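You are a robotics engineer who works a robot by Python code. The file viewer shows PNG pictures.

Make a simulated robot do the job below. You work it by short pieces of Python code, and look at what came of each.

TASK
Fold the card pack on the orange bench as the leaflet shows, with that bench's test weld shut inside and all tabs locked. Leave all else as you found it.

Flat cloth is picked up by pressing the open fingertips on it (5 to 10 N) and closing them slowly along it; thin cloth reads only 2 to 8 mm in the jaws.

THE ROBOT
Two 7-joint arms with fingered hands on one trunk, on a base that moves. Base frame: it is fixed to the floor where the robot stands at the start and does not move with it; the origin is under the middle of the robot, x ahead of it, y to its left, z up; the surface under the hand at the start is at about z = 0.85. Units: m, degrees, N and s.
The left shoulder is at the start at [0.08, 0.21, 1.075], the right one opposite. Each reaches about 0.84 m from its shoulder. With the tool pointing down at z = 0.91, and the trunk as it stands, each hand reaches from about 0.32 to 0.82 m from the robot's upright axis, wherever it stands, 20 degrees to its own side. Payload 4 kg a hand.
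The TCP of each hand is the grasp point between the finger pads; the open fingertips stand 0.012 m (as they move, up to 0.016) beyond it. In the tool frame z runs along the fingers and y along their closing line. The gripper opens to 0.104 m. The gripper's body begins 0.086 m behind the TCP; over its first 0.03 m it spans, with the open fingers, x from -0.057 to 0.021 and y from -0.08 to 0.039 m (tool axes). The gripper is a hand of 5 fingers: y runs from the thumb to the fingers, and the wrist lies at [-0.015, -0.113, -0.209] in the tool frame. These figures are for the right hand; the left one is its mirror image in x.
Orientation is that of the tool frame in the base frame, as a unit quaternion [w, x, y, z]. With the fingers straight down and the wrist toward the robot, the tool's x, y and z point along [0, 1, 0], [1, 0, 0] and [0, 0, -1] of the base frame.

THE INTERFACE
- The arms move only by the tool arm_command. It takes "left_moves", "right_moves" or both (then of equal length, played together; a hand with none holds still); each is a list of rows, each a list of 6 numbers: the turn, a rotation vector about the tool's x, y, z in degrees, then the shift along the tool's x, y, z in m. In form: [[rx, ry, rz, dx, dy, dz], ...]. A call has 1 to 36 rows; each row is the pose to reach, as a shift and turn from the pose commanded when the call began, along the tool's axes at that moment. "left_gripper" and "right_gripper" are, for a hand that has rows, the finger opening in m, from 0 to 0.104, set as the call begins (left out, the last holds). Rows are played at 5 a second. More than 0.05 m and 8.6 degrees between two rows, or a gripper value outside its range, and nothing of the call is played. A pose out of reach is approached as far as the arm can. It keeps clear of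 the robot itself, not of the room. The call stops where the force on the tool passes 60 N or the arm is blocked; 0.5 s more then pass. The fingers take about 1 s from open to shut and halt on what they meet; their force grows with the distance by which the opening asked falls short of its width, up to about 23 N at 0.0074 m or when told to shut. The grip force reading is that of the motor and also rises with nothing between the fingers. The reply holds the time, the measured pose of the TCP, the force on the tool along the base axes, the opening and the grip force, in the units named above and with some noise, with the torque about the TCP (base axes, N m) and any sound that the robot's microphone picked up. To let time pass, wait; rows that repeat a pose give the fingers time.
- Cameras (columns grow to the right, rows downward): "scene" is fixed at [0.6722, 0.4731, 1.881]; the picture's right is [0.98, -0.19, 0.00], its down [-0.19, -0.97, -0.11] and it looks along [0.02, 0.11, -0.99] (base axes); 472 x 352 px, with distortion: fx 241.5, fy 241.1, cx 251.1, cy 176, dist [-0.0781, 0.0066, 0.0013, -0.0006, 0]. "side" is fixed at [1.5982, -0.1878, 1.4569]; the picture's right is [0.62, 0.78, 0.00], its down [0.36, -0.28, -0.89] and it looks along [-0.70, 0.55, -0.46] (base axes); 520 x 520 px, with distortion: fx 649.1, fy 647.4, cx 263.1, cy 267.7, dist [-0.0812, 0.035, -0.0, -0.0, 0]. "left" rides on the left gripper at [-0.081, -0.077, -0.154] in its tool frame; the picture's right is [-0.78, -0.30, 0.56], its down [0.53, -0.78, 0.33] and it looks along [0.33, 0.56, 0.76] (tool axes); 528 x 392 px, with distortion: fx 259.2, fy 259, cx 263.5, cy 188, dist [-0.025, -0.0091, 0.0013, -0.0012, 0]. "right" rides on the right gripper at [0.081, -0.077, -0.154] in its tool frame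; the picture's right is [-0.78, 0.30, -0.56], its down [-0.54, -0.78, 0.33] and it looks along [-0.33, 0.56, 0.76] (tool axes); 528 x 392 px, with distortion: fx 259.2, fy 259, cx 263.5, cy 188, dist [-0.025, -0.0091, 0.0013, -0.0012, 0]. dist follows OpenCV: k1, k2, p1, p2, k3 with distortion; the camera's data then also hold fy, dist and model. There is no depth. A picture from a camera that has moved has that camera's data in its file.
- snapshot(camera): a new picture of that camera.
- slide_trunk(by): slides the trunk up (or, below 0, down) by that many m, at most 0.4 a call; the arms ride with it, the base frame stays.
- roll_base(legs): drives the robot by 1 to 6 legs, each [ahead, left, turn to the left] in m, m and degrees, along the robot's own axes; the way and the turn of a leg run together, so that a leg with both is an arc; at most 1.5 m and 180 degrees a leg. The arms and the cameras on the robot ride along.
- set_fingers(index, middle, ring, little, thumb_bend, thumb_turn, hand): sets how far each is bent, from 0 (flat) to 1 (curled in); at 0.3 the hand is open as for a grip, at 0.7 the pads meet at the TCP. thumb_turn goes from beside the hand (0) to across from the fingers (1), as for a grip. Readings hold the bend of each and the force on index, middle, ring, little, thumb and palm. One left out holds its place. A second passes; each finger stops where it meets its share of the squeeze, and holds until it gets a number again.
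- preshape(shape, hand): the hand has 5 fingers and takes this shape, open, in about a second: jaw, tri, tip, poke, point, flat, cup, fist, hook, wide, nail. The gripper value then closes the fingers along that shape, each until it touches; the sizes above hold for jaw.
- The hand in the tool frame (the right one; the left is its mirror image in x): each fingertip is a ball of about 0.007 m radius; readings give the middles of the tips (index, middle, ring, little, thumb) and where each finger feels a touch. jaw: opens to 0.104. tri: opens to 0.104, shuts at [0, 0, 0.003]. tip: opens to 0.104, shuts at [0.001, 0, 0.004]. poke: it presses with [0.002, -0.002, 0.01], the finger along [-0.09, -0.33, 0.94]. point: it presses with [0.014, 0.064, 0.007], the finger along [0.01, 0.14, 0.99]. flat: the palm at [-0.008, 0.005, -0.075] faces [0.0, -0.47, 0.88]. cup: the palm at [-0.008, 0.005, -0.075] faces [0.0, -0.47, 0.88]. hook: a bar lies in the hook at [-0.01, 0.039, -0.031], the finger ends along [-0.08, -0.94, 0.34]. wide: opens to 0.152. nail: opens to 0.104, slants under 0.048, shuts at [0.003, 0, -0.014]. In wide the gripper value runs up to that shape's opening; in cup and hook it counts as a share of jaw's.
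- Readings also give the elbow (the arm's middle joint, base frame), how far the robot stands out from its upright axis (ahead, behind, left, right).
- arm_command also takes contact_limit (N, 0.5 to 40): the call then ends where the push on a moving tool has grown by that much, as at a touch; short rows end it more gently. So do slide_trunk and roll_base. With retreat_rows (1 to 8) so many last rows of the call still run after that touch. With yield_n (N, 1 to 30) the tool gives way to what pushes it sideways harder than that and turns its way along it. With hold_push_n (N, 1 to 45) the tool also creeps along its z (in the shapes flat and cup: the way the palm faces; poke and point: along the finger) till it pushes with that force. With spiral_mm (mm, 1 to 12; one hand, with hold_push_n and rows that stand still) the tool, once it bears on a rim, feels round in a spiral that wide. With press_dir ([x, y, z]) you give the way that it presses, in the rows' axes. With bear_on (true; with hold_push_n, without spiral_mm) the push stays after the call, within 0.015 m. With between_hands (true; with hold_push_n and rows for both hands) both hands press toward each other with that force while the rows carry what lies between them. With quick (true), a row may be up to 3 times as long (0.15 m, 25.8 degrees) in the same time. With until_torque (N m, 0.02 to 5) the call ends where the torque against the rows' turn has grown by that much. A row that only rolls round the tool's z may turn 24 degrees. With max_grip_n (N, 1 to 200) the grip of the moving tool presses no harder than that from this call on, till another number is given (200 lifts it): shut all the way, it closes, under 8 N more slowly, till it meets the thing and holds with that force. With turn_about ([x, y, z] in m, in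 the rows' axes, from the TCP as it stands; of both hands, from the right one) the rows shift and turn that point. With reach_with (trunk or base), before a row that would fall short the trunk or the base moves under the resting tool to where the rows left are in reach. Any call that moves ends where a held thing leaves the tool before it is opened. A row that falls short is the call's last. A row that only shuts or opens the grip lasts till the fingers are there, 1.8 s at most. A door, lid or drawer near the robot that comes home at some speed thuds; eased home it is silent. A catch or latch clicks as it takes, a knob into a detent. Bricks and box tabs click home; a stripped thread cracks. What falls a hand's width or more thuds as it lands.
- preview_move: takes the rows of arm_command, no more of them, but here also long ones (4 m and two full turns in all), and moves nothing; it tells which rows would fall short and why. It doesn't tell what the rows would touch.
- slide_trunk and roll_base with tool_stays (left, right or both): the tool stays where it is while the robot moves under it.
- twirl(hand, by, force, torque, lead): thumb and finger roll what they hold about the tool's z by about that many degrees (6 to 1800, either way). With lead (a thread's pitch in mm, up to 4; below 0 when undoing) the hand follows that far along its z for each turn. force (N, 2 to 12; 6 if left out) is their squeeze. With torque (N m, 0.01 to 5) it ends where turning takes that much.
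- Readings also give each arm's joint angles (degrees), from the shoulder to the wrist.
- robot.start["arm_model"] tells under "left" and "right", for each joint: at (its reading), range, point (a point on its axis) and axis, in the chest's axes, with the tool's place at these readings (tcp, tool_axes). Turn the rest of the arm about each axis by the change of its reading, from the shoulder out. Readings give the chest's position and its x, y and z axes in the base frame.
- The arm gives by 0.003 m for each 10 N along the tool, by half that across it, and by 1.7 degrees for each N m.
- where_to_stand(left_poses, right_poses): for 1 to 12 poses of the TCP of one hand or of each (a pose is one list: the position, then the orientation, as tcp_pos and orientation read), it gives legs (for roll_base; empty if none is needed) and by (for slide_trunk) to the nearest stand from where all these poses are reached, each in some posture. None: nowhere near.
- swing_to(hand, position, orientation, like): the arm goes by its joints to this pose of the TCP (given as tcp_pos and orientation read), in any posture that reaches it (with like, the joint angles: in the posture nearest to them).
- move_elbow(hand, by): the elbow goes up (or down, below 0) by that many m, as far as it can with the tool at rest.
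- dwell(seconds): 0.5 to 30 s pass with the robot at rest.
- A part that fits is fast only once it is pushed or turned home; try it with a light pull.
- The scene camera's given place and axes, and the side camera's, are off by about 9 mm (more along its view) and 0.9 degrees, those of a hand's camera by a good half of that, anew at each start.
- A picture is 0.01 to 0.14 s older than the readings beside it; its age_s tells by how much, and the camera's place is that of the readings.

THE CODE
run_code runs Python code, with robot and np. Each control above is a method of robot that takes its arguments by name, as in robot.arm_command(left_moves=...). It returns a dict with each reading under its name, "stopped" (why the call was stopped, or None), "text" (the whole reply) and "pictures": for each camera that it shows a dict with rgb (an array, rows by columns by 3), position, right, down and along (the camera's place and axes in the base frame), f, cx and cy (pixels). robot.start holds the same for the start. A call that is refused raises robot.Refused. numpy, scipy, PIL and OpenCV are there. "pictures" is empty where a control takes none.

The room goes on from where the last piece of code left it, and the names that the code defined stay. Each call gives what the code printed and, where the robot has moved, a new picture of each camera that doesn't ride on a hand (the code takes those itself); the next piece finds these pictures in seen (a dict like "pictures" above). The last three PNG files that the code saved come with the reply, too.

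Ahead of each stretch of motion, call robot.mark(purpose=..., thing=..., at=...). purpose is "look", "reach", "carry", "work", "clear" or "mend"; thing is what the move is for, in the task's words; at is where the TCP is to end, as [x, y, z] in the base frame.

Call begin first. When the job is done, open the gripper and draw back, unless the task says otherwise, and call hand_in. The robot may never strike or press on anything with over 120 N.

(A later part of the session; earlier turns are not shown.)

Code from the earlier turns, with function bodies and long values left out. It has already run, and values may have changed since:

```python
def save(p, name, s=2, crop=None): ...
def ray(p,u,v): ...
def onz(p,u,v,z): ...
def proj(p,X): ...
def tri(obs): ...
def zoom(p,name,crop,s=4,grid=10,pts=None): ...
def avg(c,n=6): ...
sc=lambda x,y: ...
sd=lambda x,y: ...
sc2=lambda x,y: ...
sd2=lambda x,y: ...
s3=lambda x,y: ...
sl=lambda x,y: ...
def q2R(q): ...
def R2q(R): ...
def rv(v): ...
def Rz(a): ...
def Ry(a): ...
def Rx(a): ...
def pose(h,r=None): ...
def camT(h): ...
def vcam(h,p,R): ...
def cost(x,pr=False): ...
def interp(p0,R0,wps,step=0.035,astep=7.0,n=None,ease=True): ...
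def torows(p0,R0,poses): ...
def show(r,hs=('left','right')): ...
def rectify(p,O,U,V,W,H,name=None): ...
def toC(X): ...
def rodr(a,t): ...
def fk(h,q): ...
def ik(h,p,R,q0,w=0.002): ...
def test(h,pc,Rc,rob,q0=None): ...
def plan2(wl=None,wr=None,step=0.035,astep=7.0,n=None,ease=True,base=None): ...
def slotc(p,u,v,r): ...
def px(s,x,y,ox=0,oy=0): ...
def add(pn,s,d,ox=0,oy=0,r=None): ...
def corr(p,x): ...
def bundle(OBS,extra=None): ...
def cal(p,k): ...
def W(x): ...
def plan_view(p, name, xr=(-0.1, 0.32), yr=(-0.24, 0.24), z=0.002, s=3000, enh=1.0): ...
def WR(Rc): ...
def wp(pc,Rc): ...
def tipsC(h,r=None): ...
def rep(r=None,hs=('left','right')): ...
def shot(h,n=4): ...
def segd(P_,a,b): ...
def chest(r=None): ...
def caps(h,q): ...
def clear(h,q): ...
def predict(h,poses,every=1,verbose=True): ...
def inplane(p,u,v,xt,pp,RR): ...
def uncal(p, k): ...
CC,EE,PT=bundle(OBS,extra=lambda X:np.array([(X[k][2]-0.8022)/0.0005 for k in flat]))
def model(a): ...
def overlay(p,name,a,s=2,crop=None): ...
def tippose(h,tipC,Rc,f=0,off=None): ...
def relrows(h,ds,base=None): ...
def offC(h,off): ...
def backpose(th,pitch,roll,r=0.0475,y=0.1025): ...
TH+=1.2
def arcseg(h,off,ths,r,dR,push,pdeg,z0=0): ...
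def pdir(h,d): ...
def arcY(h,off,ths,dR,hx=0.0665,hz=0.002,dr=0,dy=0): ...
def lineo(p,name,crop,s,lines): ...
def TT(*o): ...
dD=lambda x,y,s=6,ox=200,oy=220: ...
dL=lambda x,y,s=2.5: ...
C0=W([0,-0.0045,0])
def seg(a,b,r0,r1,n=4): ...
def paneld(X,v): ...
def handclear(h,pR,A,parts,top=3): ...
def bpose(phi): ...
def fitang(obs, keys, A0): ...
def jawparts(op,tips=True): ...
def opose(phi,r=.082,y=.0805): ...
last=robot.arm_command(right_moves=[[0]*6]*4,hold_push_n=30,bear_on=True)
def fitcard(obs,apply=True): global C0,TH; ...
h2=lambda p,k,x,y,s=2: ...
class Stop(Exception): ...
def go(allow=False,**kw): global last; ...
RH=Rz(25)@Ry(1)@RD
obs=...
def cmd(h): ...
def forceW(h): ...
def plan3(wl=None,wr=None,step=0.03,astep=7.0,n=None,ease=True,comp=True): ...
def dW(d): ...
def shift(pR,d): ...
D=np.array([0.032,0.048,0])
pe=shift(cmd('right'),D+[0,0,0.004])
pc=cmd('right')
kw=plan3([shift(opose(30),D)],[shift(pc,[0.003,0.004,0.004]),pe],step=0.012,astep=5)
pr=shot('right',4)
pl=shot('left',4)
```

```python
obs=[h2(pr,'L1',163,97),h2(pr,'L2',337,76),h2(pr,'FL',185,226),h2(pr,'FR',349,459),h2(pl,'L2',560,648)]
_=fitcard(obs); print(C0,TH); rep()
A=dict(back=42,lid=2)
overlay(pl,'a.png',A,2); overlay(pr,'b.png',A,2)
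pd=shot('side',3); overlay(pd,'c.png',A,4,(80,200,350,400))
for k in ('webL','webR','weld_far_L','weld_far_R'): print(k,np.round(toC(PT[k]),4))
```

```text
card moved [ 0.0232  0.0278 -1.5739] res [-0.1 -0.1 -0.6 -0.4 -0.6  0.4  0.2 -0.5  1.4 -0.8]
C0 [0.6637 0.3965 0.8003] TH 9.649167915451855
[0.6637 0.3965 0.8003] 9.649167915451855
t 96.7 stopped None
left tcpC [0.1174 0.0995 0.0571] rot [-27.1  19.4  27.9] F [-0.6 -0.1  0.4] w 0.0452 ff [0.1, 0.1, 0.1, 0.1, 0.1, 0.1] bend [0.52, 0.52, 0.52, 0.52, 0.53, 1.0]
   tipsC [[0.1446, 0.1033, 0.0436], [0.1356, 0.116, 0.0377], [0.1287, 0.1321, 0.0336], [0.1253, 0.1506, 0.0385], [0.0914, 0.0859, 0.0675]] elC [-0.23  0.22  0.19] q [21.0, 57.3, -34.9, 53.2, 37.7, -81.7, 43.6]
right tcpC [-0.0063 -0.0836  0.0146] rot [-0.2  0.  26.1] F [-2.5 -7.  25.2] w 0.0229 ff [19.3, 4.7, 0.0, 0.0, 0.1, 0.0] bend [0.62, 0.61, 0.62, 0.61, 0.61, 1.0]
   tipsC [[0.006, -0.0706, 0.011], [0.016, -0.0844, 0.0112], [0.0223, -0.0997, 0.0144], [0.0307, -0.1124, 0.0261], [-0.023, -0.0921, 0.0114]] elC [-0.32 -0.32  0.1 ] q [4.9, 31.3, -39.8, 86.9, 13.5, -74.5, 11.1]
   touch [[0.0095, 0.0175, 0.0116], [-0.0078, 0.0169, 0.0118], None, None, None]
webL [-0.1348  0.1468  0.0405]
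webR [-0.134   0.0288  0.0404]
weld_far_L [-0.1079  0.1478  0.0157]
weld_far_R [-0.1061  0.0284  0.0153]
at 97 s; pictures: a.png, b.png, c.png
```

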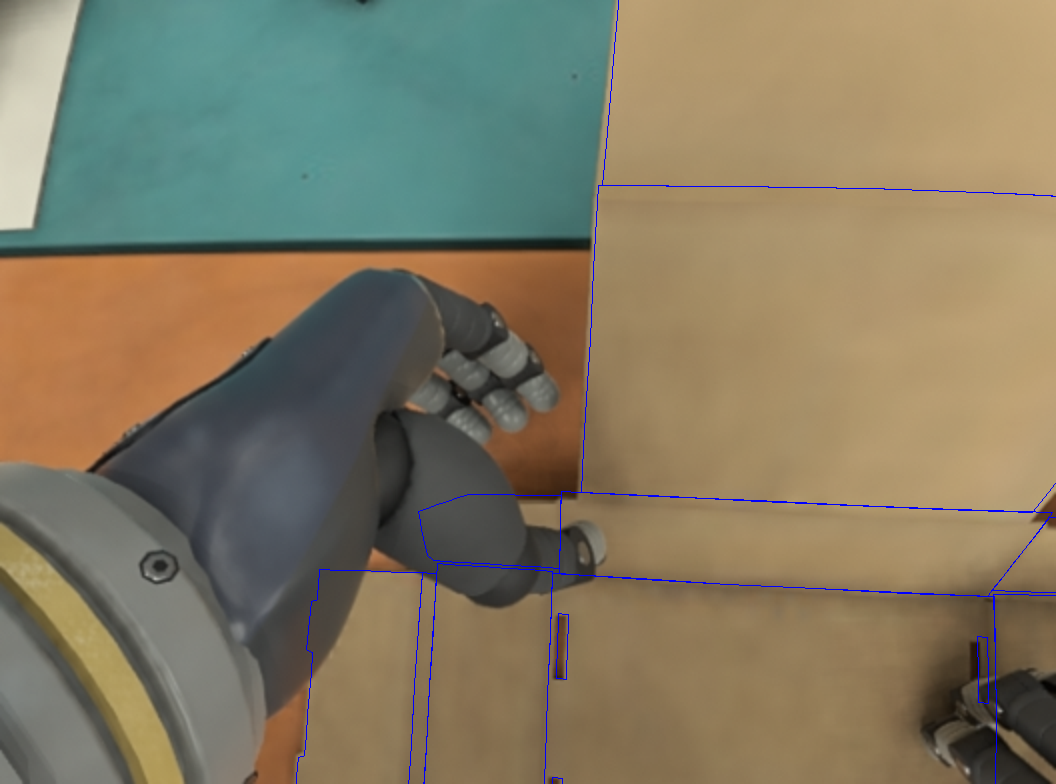

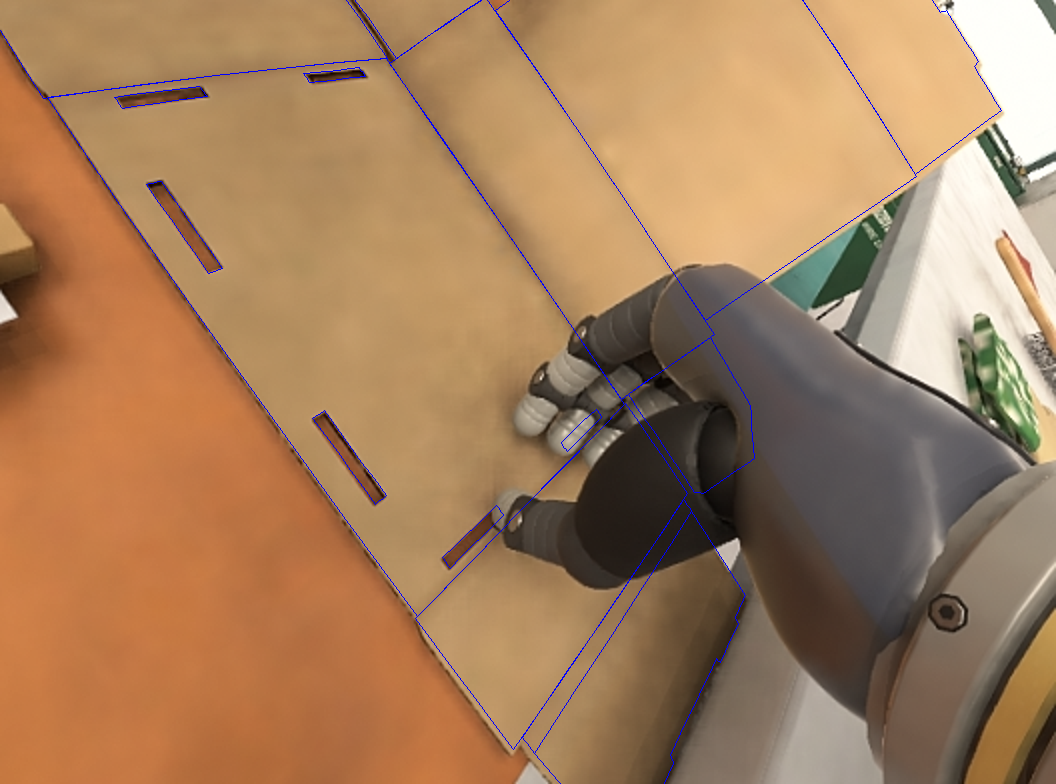

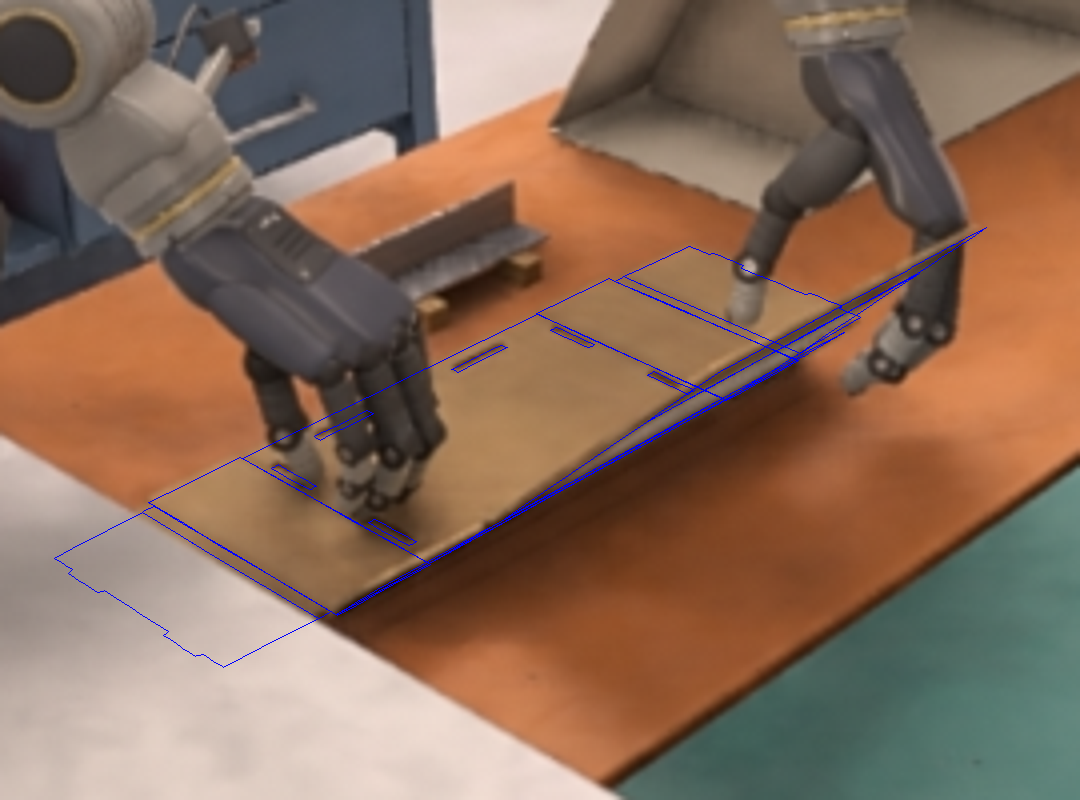

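```python
hold=wp([-0.04,-0.136,0.0145],RH)
robot.mark(purpose='reach',thing='card pack: hold the right flap, finger behind the lid',at=[round(float(v),3) for v in hold[0]])
pc=cmd('right'); c0=toC(pc[0]); print(c0)
def lerp(a,b,t): return np.array(a)*(1-t)+np.array(b)*t
e=[-0.04,-0.136,0.0]; s=[c0[0],c0[1],0]
posesR=[(wp(lerp(s,e,t)+[0,0,z],RH)) for t,z in ((0,0.022),(0,0.033),(0.15,0.036),(0.55,0.036),(0.92,0.032),(1,0.022),(1,0.016))]
posesL=interp(*pose('left'),[opose(31)],0.03,7,len(posesR))
go(left_moves=torows(*pose('left'),posesL),right_moves=torows(*pc,posesR)); rep()
robot.mark(purpose='work',thing='card pack: hold it down',at=[round(float(v),3) for v in hold[0]])
go(right_moves=[[0,0,0,0,0,0]]*4,hold_push_n=30,bear_on=True); rep()
pl=shot('left',3); pr=shot('right',3)
A=dict(back=41,lid=2)
overlay(pl,'a.png',A,2); overlay(pr,'b.png',A,2)
```

```text
[-0.0059 -0.0826  0.007 ]
t 99.4 stopped None
left tcpC [0.1098 0.0764 0.0594] rot [-27.  20.  27.] F [0.  0.  0.2] w 0.0452 ff [0.0, 0.1, 0.0, 0.0, 0.0, 0.1] bend [0.52, 0.52, 0.52, 0.52, 0.53, 1.0]
   tipsC [[0.137, 0.0797, 0.0457], [0.1282, 0.0926, 0.0398], [0.1215, 0.1088, 0.0357], [0.1184, 0.1274, 0.0405], [0.0837, 0.0633, 0.07]] elC [-0.23  0.21  0.18] q [19.6, 55.9, -35.3, 56.8, 37.0, -83.3, 46.1]
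right tcpC [-0.0424 -0.133   0.0153] rot [-0.7  1.9 25.2] F [ 0.   1.3 10.4] w 0.0225 ff [9.8, 0.1, 0.0, 0.0, 0.0, 0.0] bend [0.62, 0.61, 0.62, 0.61, 0.61, 1.0]
   tipsC [[-0.0293, -0.1219, 0.0108], [-0.0219, -0.1354, 0.0105], [-0.0141, -0.1496, 0.0145], [-0.0055, -0.1623, 0.0262], [-0.0593, -0.1414, 0.0127]] elC [-0.36 -0.33  0.08] q [13.0, 22.9, -38.9, 98.2, 12.7, -80.3, 4.4]
   touch [[0.01, 0.0182, 0.0116], None, None, None, None]
t 100.5 stopped None
left tcpC [0.1077 0.0755 0.0586] rot [-27.  20.  27.] F [0.2 0.9 0.6] w 0.0452 ff [0.0, 0.0, 0.1, 0.0, 0.1, 0.1] bend [0.52, 0.52, 0.52, 0.52, 0.53, 1.0]
   tipsC [[0.1349, 0.0789, 0.0449], [0.1261, 0.0917, 0.039], [0.1194, 0.1079, 0.0349], [0.1163, 0.1265, 0.0397], [0.0816, 0.0624, 0.0692]] elC [-0.23  0.21  0.18] q [19.5, 56.0, -35.3, 56.4, 37.0, -83.0, 46.0]
right tcpC [-0.0403 -0.134   0.0144] rot [-0.3  0.8 25.2] F [ 0.5  0.2 29.9] w 0.0245 ff [17.0, 4.8, 0.0, 0.0, 8.5, 0.0] bend [0.64, 0.62, 0.62, 0.61, 0.6, 1.0]
   tipsC [[-0.0282, -0.122, 0.012], [-0.0192, -0.1358, 0.0111], [-0.012, -0.1505, 0.0138], [-0.0036, -0.1634, 0.0255], [-0.0572, -0.1423, 0.0115]] elC [-0.36 -0.33  0.08] q [13.2, 22.3, -38.8, 97.8, 12.6, -78.8, 3.9]
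   touch [[0.0096, 0.0168, 0.0114], [-0.0071, 0.0156, 0.0105], None, None, [0.0041, -0.0222, 0.012]]
at 101 s; pictures: scene, side, a.png, b.png
```

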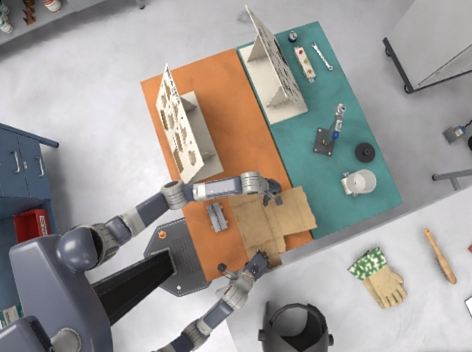

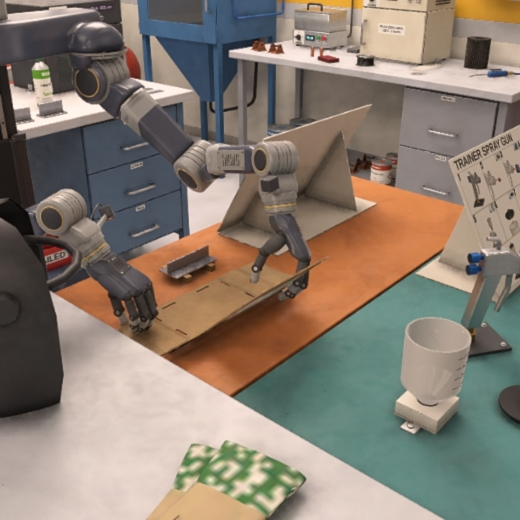

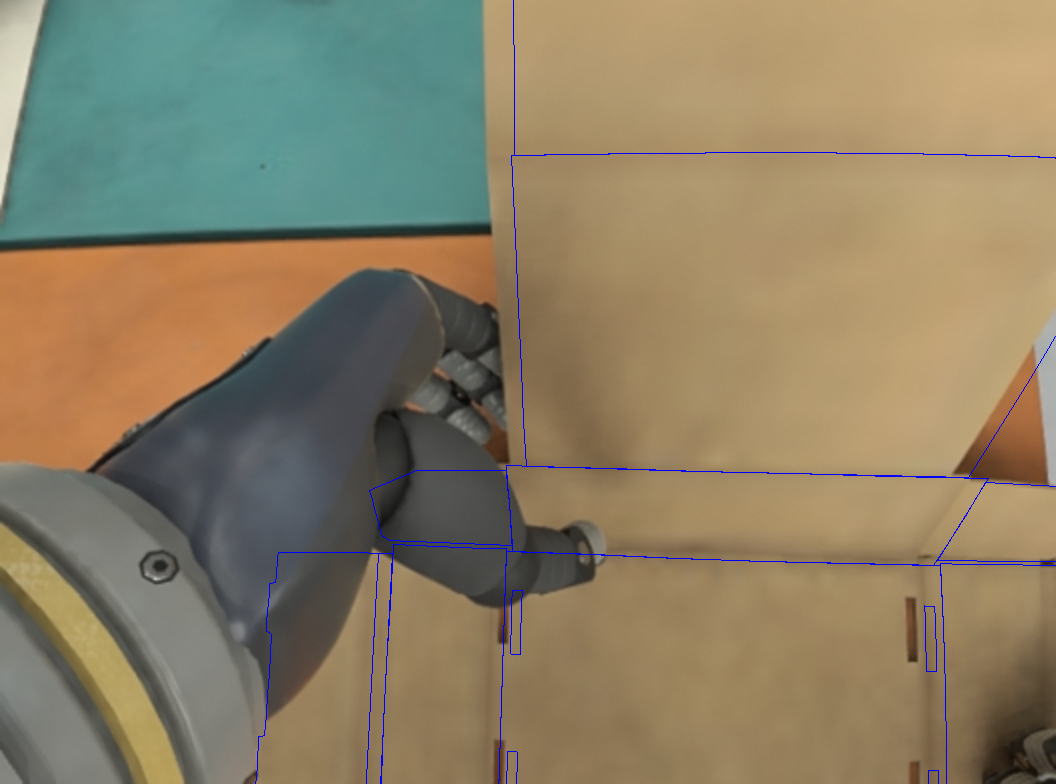

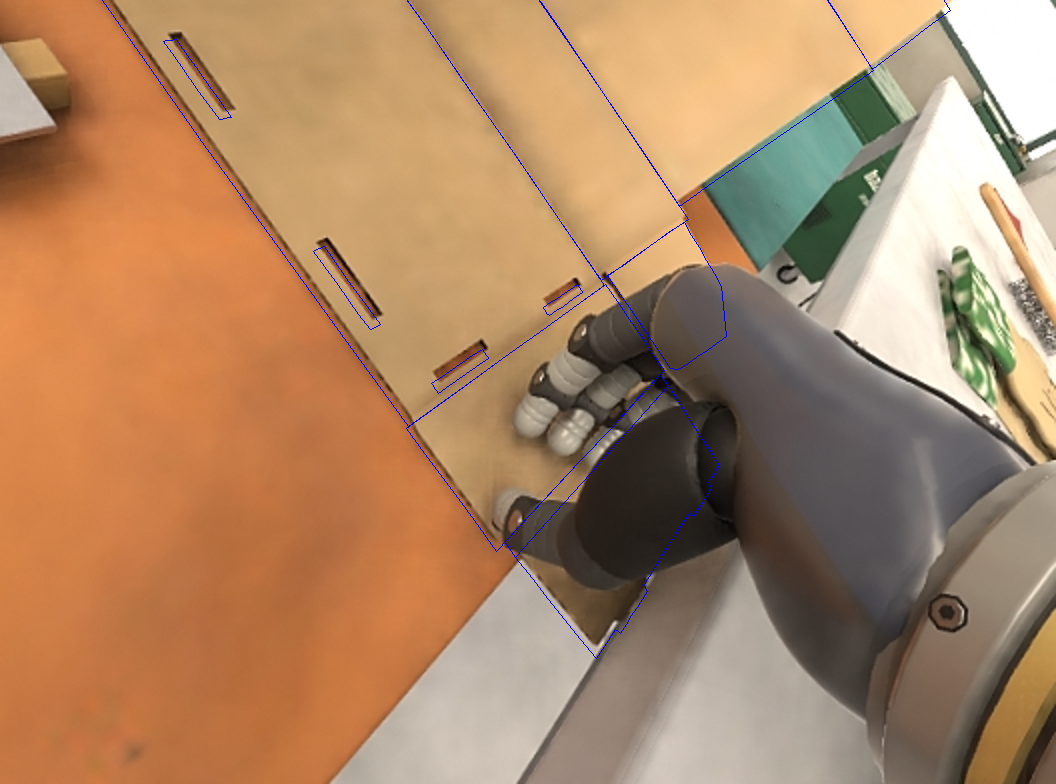

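```python
obs=[h2(pr,'FL',202,72),h2(pr,'FR',349,279),h2(pr,'R1',461,361),h2(pr,'R2',562,292),h2(pl,'R2',912,629)]
_=fitcard(obs); rep(hs=('left',))
robot.mark(purpose='work',thing='card pack: fold the back wall forward to set its crease',at=[round(float(v),3) for v in opose(145)[0]])
ps_=[opose(a) for a in np.linspace(35,104,11)]
go(left_moves=torows(*pose('left'),ps_+[ps_[-1]]*2)); rep()
print(last['left_mean force'],last['left_torque'])
pl=shot('left',3); pd=shot('side',3)
A=dict(back=109,lid=4)
overlay(pl,'a.png',A,2); overlay(pd,'b.png',A,3,(60,140,360,400))
```

```text
card moved [0.0029 0.0039 0.6226] res [-2.  -0.6 -0.  -0.8  1.  -1.4  0.6 -1.4  4.4  0.1]
C0 [0.6659 0.4008 0.8003] TH 10.271729469435371
t 100.5 stopped None
left tcpC [0.1055 0.0705 0.0586] rot [-26.9  20.2  26.4] F [0.3 0.9 0.6] w 0.0452 ff [0.0, 0.0, 0.1, 0.0, 0.1, 0.1] bend [0.52, 0.52, 0.52, 0.52, 0.53, 1.0]
   tipsC [[0.1328, 0.0735, 0.0449], [0.1241, 0.0865, 0.039], [0.1176, 0.1028, 0.0349], [0.1147, 0.1214, 0.0397], [0.0793, 0.0577, 0.0692]] elC [-0.23  0.21  0.18] q [19.5, 56.0, -35.3, 56.4, 37.0, -83.0, 46.0]
t 103.6 stopped None
left tcpC [0.017  0.0866 0.0844] rot [-24.6   1.4   3.6] F [ 1.5 -0.2 -0.1] w 0.0452 ff [2.0, 0.1, 0.1, 0.0, 0.0, 0.0] bend [0.53, 0.52, 0.52, 0.52, 0.54, 1.0]
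   tipsC [[0.0469, 0.0812, 0.0822], [0.0455, 0.0958, 0.0751], [0.0462, 0.1132, 0.0708], [0.0472, 0.1318, 0.0764], [-0.0138, 0.0827, 0.0829]] elC [-0.34  0.23  0.11] q [38.9, 33.9, -40.3, 95.4, 35.7, -80.0, 24.4]
   touch [[-0.0045, 0.0239, 0.0048], None, None, None, None]
right tcpC [-0.0438 -0.1373  0.0155] rot [ 0.2 -0.4 24.4] F [-0.4 -1.8 30.8] w 0.0252 ff [30.6, 0.1, 0.0, 0.1, 0.0, 0.0] bend [0.51, 0.6, 0.62, 0.61, 0.6, 1.0]
   tipsC [[-0.0192, -0.1194, 0.0092], [-0.0216, -0.1398, 0.0113], [-0.0157, -0.1542, 0.0153], [-0.0077, -0.1673, 0.027], [-0.0609, -0.1466, 0.0117]] elC [-0.37 -0.33  0.08] q [13.6, 21.7, -38.7, 98.5, 12.5, -77.7, 3.4]
   touch [[0.0105, 0.0325, 0.0133], None, None, None, None]
[1.89, 0.37, 0.27] [0.02, 0.0, -0.02]
at 104 s; pictures: scene, side, a.png, b.png
```

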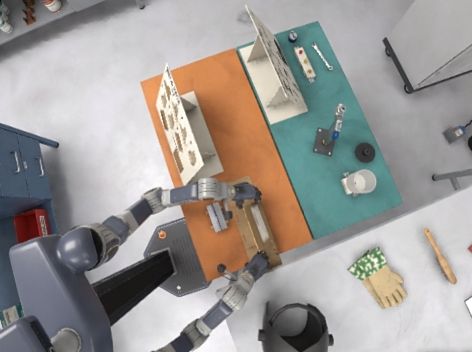

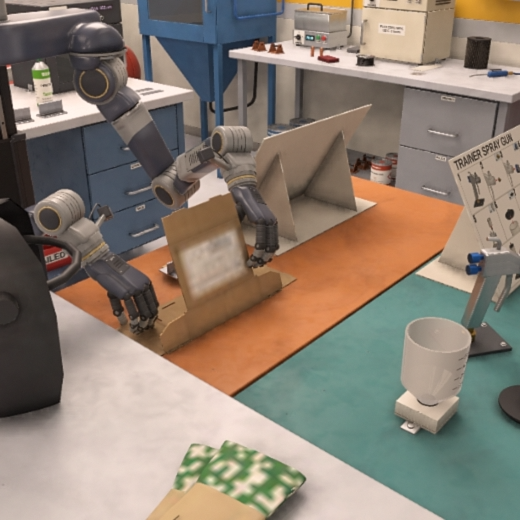

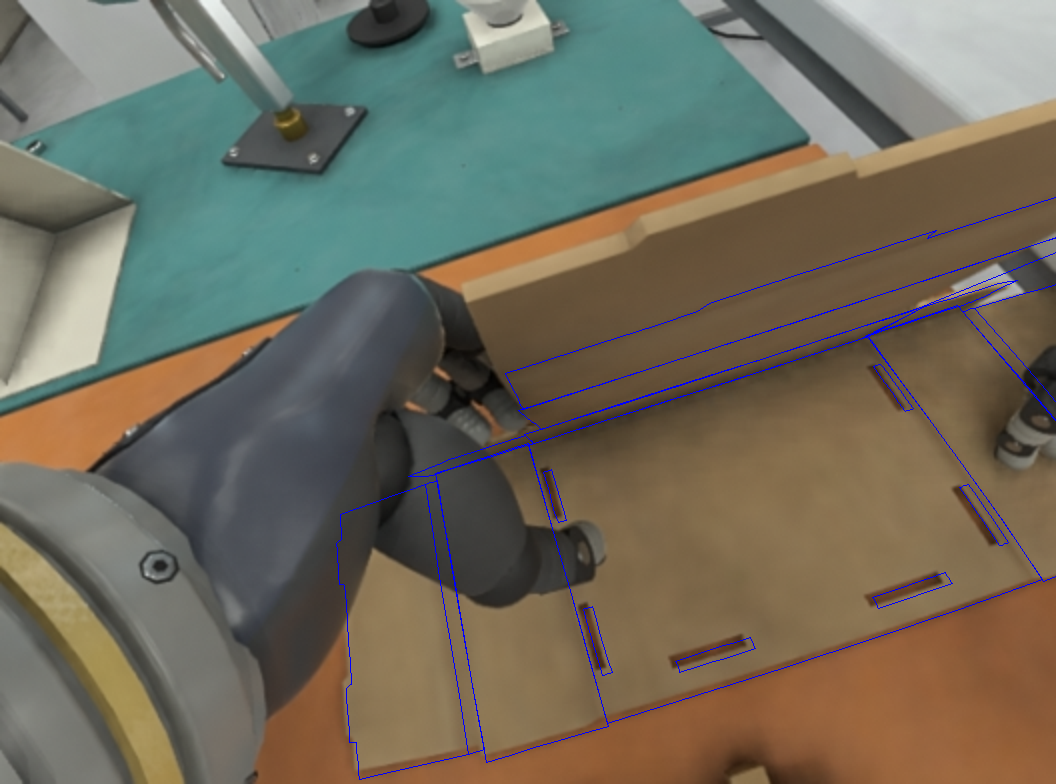

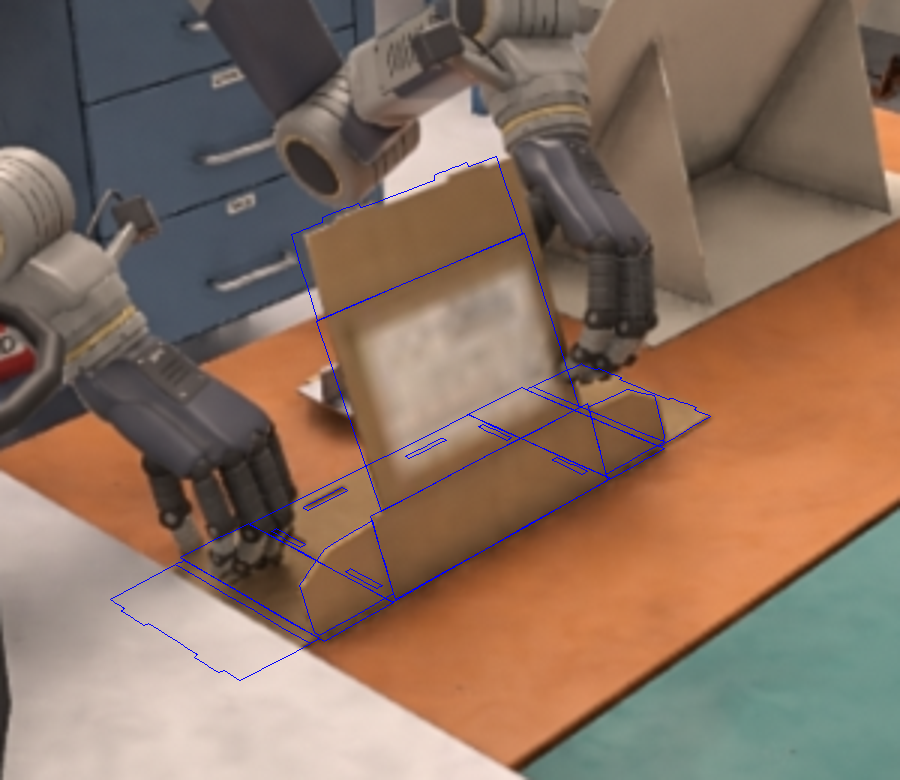

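```python
ps_=[opose(a) for a in np.linspace(109,146,7)]
go(allow=True,left_moves=torows(*pose('left'),ps_+[ps_[-1]]*3),contact_limit=4); rep()
print(last['left_mean force'] if 'left_mean force' in last else None,last['left_torque'])
pl=shot('left',3); pd=shot('side',3); pr=shot('right',3)
t=np.array(tipsC('left'))[0]; ph=np.degrees(np.arctan2(t[2]-.001,t[0]-.0665)); print(ph)
A=dict(back=ph+4.5,lid=2)
overlay(pl,'a.png',A,2); overlay(pd,'b.png',A,3,(60,140,360,400)); overlay(pr,'c.png',A,2)
```

```text
>> ["stopped in row 8 (left hand): the force on the tool changed by as much as was asked; the commanded pose now lies on the row's line, as far along as the tool got"]
t 106.7 stopped stopped in row 8 (left hand): the force on the tool changed by as much as was asked; the commanded pose now lies on the row's line, as far along as the tool got
left tcpC [-0.0284  0.0891  0.0551] rot [-22.4  -0.9  -4.5] F [-0.5 -0.4  4. ] w 0.0449 ff [2.5, 0.0, 0.0, 0.0, 0.1, 0.0] bend [0.53, 0.53, 0.52, 0.52, 0.54, 1.0]
   tipsC [[0.0007, 0.08, 0.0547], [0.0016, 0.0948, 0.0481], [0.0048, 0.1122, 0.0446], [0.0079, 0.1303, 0.051], [-0.0592, 0.0894, 0.0514]] elC [-0.39  0.21  0.08] q [46.5, 22.0, -42.4, 102.7, 35.5, -78.3, 8.9]
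   touch [[-0.0054, 0.0263, 0.0084], None, None, None, None]
right tcpC [-0.0435 -0.1365  0.0151] rot [-0.4  0.5 24.4] F [ 2.7  2.1 30.5] w 0.0222 ff [9.5, 12.7, 0.1, 0.0, 7.7, 0.0] bend [0.64, 0.62, 0.62, 0.61, 0.61, 1.0]
   tipsC [[-0.0316, -0.1247, 0.0124], [-0.0225, -0.1387, 0.0115], [-0.0154, -0.1534, 0.0148], [-0.0072, -0.1664, 0.0265], [-0.0598, -0.1434, 0.0119]] elC [-0.37 -0.33  0.08] q [13.2, 22.6, -38.8, 97.8, 12.5, -78.8, 3.9]
   touch [[0.0103, 0.0159, 0.0113], [-0.0072, 0.016, 0.0125], None, None, [0.0035, -0.0217, 0.0112]]
  > stopped in row 8 (left hand): the force on the tool changed by as much as was asked; the commanded pose now lies on the row's line, as far along as the tool got
None [-0.01, -0.07, 0.02]
140.82528289751167
at 107 s; pictures: scene, side, a.png, b.png, c.png
```

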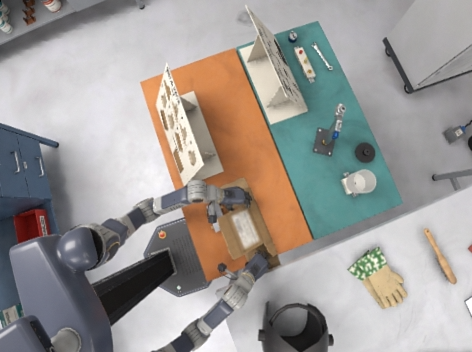

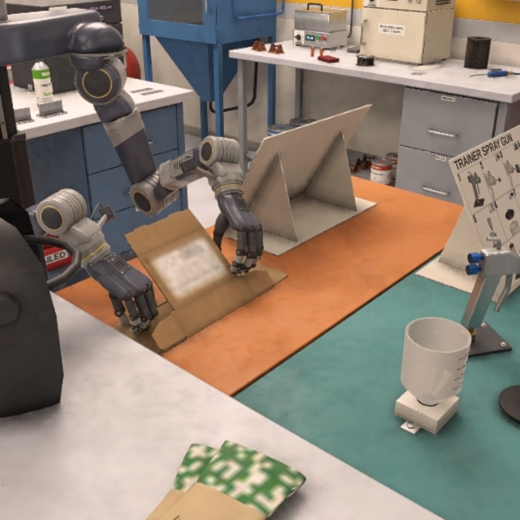

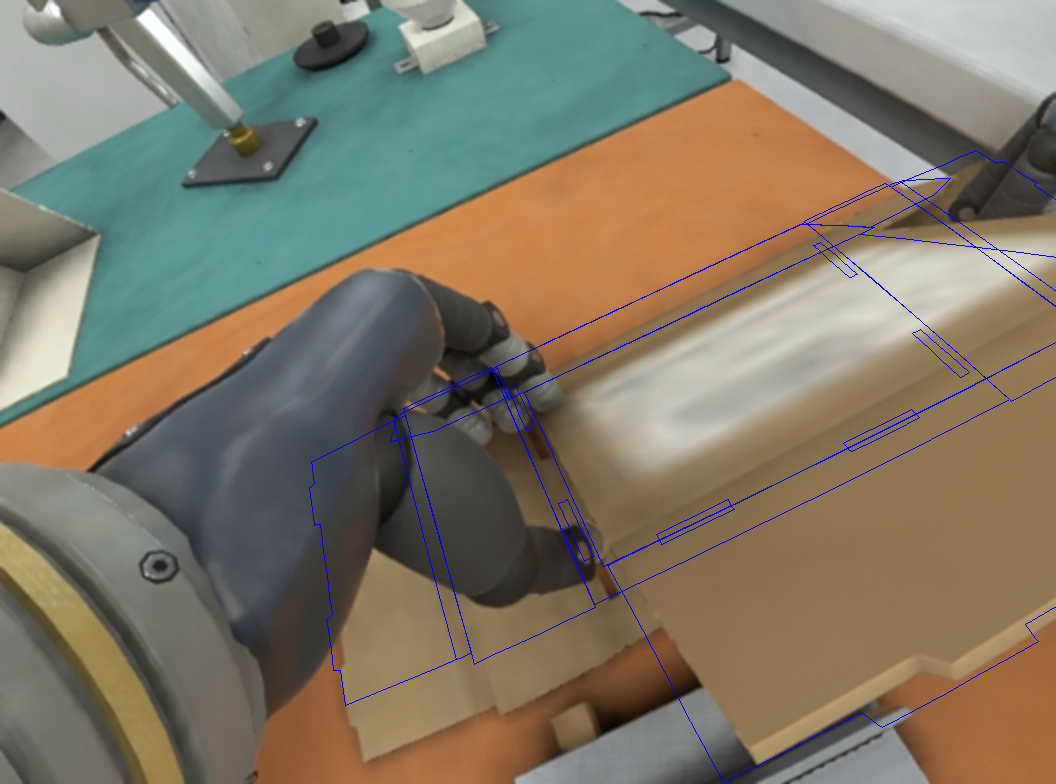

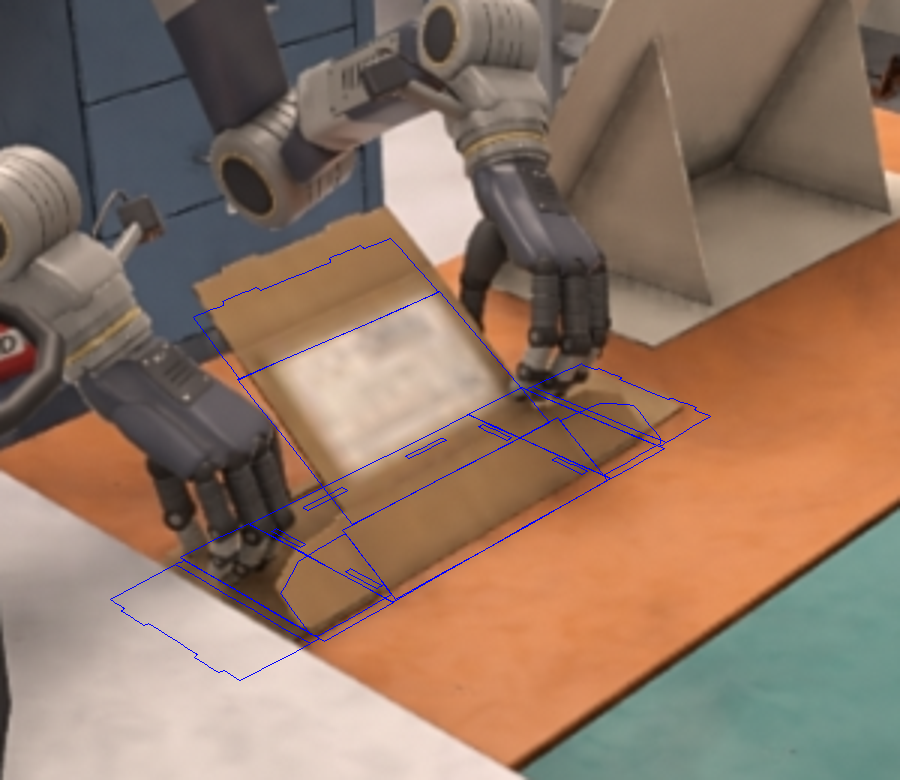

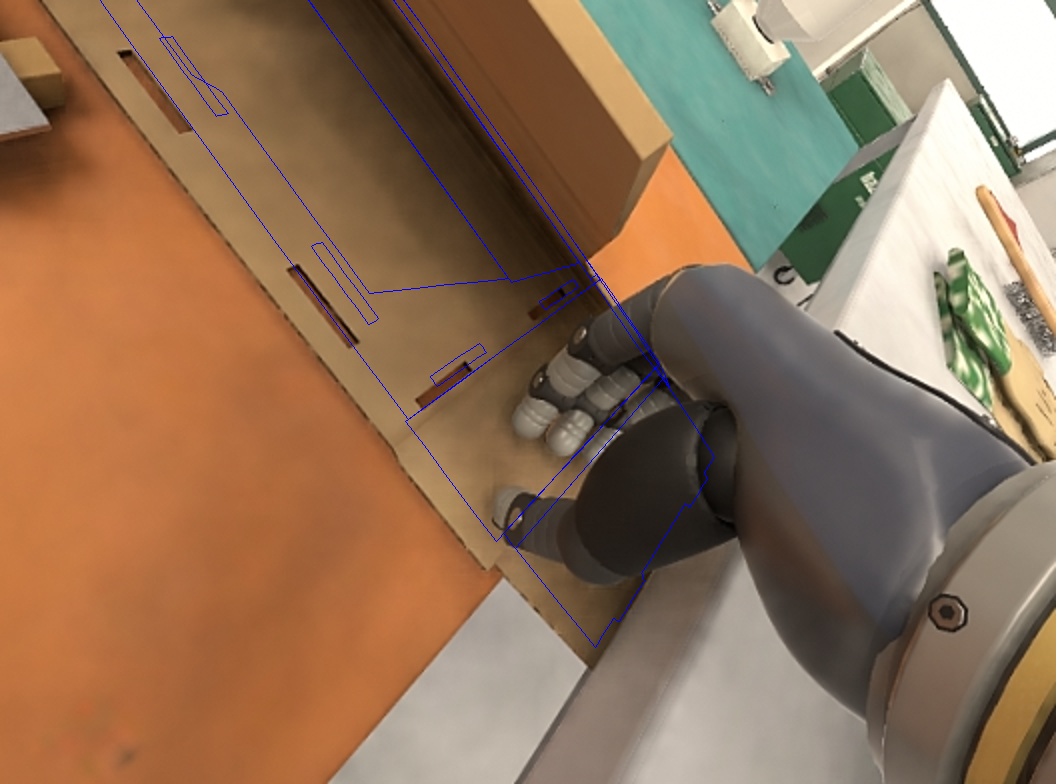

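```python
obs=[h2(pr,'FL',154,91),h2(pr,'FR',323,306),h2(pr,'R1',444,385)]
_=fitcard(obs); rep(hs=('left',))
t=np.array(tipsC('left'))[0]; ph=np.degrees(np.arctan2(t[2]-.001,t[0]-.0665)); print(ph,np.hypot(t[2]-.001,t[0]-.0665))
A=dict(back=ph+5,lid=1)
overlay(pl,'a.png',A,2); overlay(pd,'b.png',A,3,(60,140,360,400)); overlay(pr,'c.png',A,2)
```

```text
card moved [-0.014 -0.002  1.887] res [ 0.3  0.5 -0.6 -0.   0.2 -0.4]
C0 [0.6525 0.3964 0.8003] TH 12.158704313152374
t 106.7 stopped stopped in row 8 (left hand): the force on the tool changed by as much as was asked; the commanded pose now lies on the row's line, as far along as the tool got
left tcpC [-0.0114  0.0915  0.0551] rot [-22.4  -0.6  -6.4] F [-0.5 -0.4  4. ] w 0.0449 ff [2.5, 0.0, 0.0, 0.0, 0.1, 0.0] bend [0.53, 0.53, 0.52, 0.52, 0.54, 1.0]
   tipsC [[0.0173, 0.0814, 0.0547], [0.0188, 0.0962, 0.0481], [0.0226, 0.1135, 0.0446], [0.0262, 0.1314, 0.051], [-0.0423, 0.0928, 0.0514]] elC [-0.37  0.22  0.08] q [46.5, 22.0, -42.4, 102.7, 35.5, -78.3, 8.9]
   touch [[-0.0054, 0.0263, 0.0084], None, None, None, None]
  > stopped in row 8 (left hand): the force on the tool changed by as much as was asked; the commanded pose now lies on the row's line, as far along as the tool got
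132.51808322859972 0.07279450371400722
at 107 s; pictures: a.png, b.png, c.png
```

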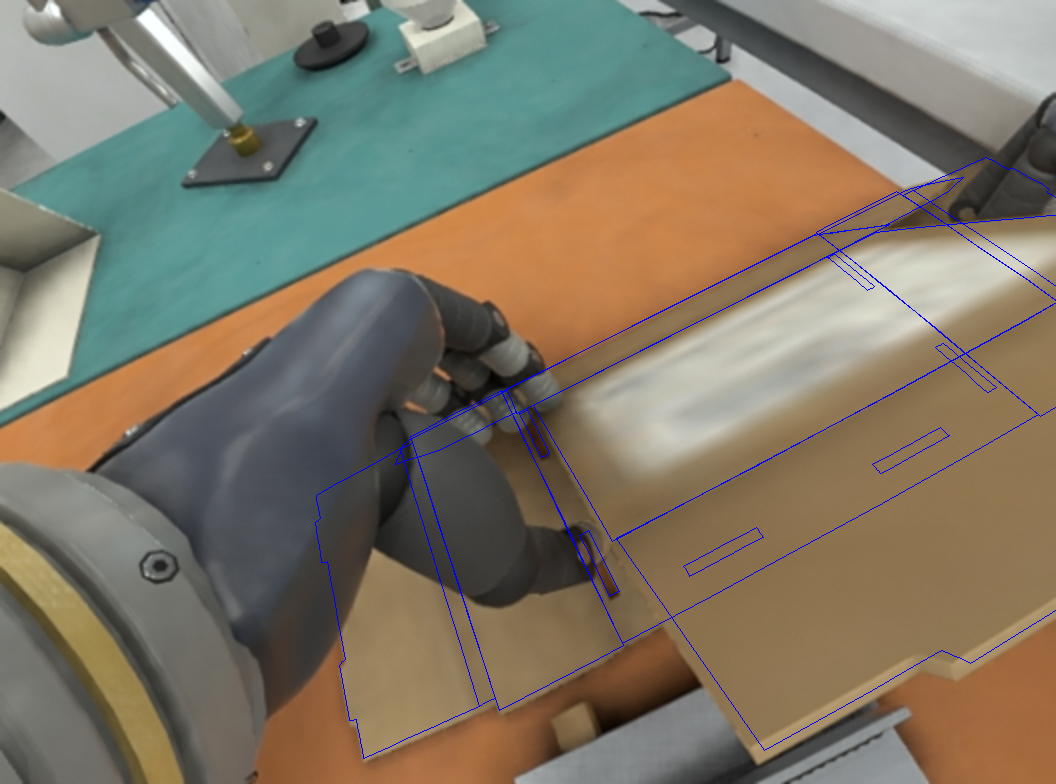

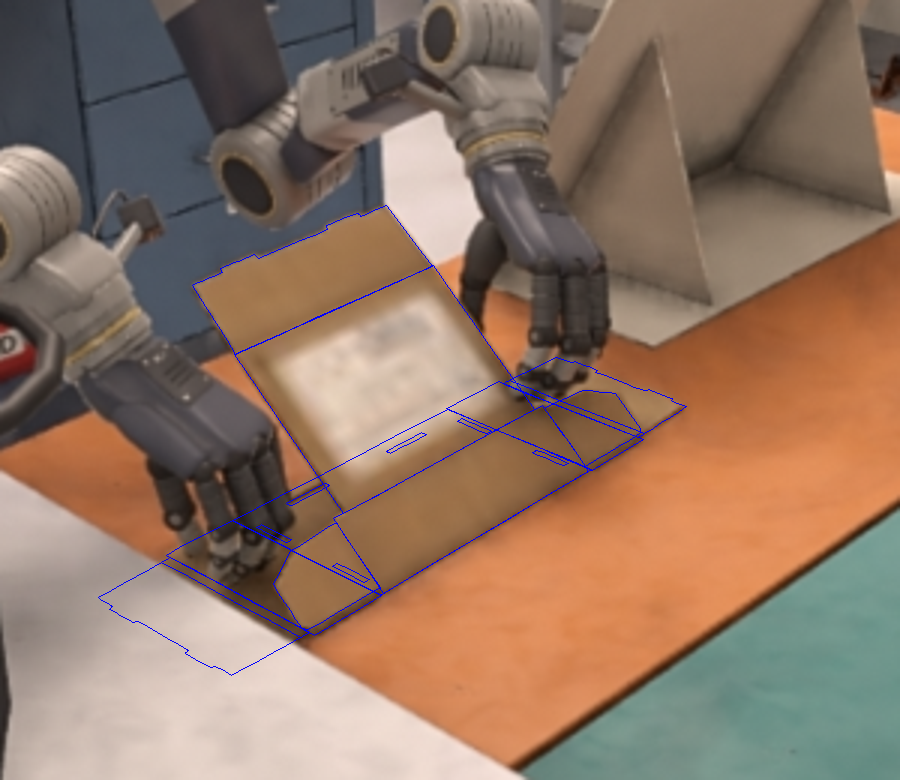

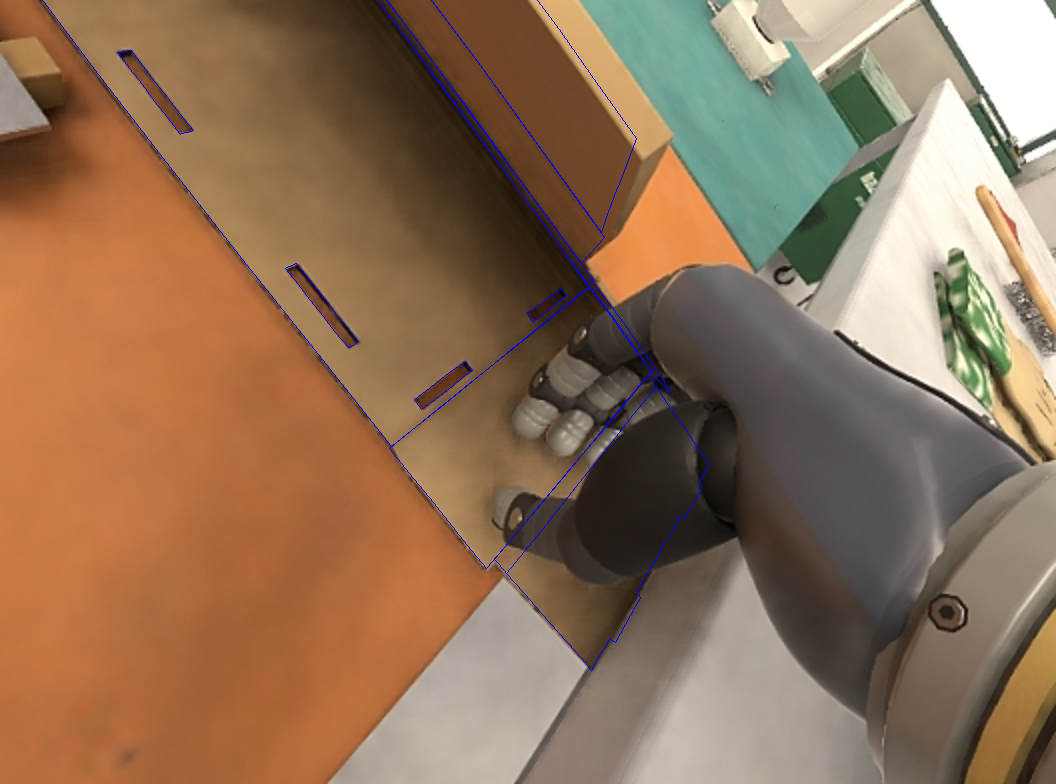

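```python
ps_=[opose(a,r=.074) for a in (137,142,146,147.5,147.5,147.5)]
go(left_moves=torows(*pose('left'),ps_)); rep()
pd=shot('side',2); t=np.array(tipsC('left'))[0]; ph=np.degrees(np.arctan2(t[2]-.001,t[0]-.0665)); print(ph)
overlay(pd,'a.png',dict(back=ph+5,lid=1),3,(60,140,360,400))
ps_=[opose(a,r=.076) for a in np.linspace(141,76,11)]
go(left_moves=torows(*pose('left'),ps_+[ps_[-1]])); rep()
pl=shot('left',3); pd=shot('side',3); pr=shot('right',3)
A=dict(back=90,lid=1)
overlay(pd,'b.png',A,3,(60,140,360,400)); overlay(pr,'c.png',A,2)
```

```text
t 108.4 stopped None
left tcpC [-0.0235  0.0902  0.0468] rot [-21.8  -2.   -5.3] F [5.4 1.1 8.5] w 0.0468 ff [10.0, 0.0, 0.1, 0.0, 0.0, 0.0] bend [0.5, 0.53, 0.52, 0.52, 0.54, 1.0]
   tipsC [[0.0084, 0.0803, 0.0473], [0.0068, 0.0956, 0.0405], [0.0102, 0.113, 0.0373], [0.0133, 0.131, 0.0439], [-0.0542, 0.0908, 0.0424]] elC [-0.39  0.21  0.07] q [48.3, 16.8, -42.8, 105.7, 32.1, -76.9, 6.9]
   touch [[-0.0027, 0.0354, 0.0107], None, None, None, None]
right tcpC [-0.0371 -0.134   0.0139] rot [-0.3  0.5 22.7] F [-2.4 -0.6 30.5] w 0.0231 ff [20.0, 4.3, 0.0, 0.0, 6.9, 0.1] bend [0.61, 0.61, 0.62, 0.61, 0.61, 1.0]
   tipsC [[-0.0225, -0.1207, 0.0101], [-0.0156, -0.1368, 0.0096], [-0.0095, -0.1517, 0.0135], [-0.0018, -0.1649, 0.0252], [-0.0569, -0.1424, 0.0112]] elC [-0.37 -0.31  0.08] q [13.4, 22.2, -38.7, 98.1, 12.6, -78.7, 3.5]
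   touch [[0.0101, 0.0188, 0.0118], [-0.0067, 0.0173, 0.0116], None, None, [0.0036, -0.0234, 0.0119]]
141.401565949061
t 113.5 stopped None
left tcpC [0.0551 0.0803 0.0749] rot [-24.8   8.7  10.9] F [ 0.1 -0.8  0.5] w 0.0445 ff [0.1, 0.0, 0.0, 0.0, 0.0, 0.0] bend [0.52, 0.53, 0.52, 0.52, 0.54, 1.0]
   tipsC [[0.0859, 0.0777, 0.0683], [0.0809, 0.092, 0.0615], [0.0793, 0.1094, 0.0571], [0.0794, 0.1281, 0.0624], [0.0249, 0.0736, 0.078]] elC [-0.28  0.24  0.12] q [31.6, 39.7, -37.7, 87.0, 32.8, -84.0, 35.2]
right tcpC [-0.0352 -0.1341  0.0145] rot [-0.2  0.6 22.7] F [-1.3 -0.9 29.1] w 0.0252 ff [28.7, 1.1, 0.0, 0.1, 0.1, 0.0] bend [0.62, 0.62, 0.62, 0.61, 0.6, 1.0]
   tipsC [[-0.021, -0.1222, 0.0109], [-0.0145, -0.1366, 0.0107], [-0.0076, -0.1518, 0.014], [0.0001, -0.1651, 0.0257], [-0.0524, -0.1411, 0.0127]] elC [-0.37 -0.31  0.08] q [13.4, 22.3, -38.6, 98.0, 12.8, -78.6, 3.6]
   touch [[0.0099, 0.018, 0.0107], [-0.0075, 0.016, 0.012], None, None, None]
at 113 s; pictures: scene, side, a.png, b.png, c.png
```

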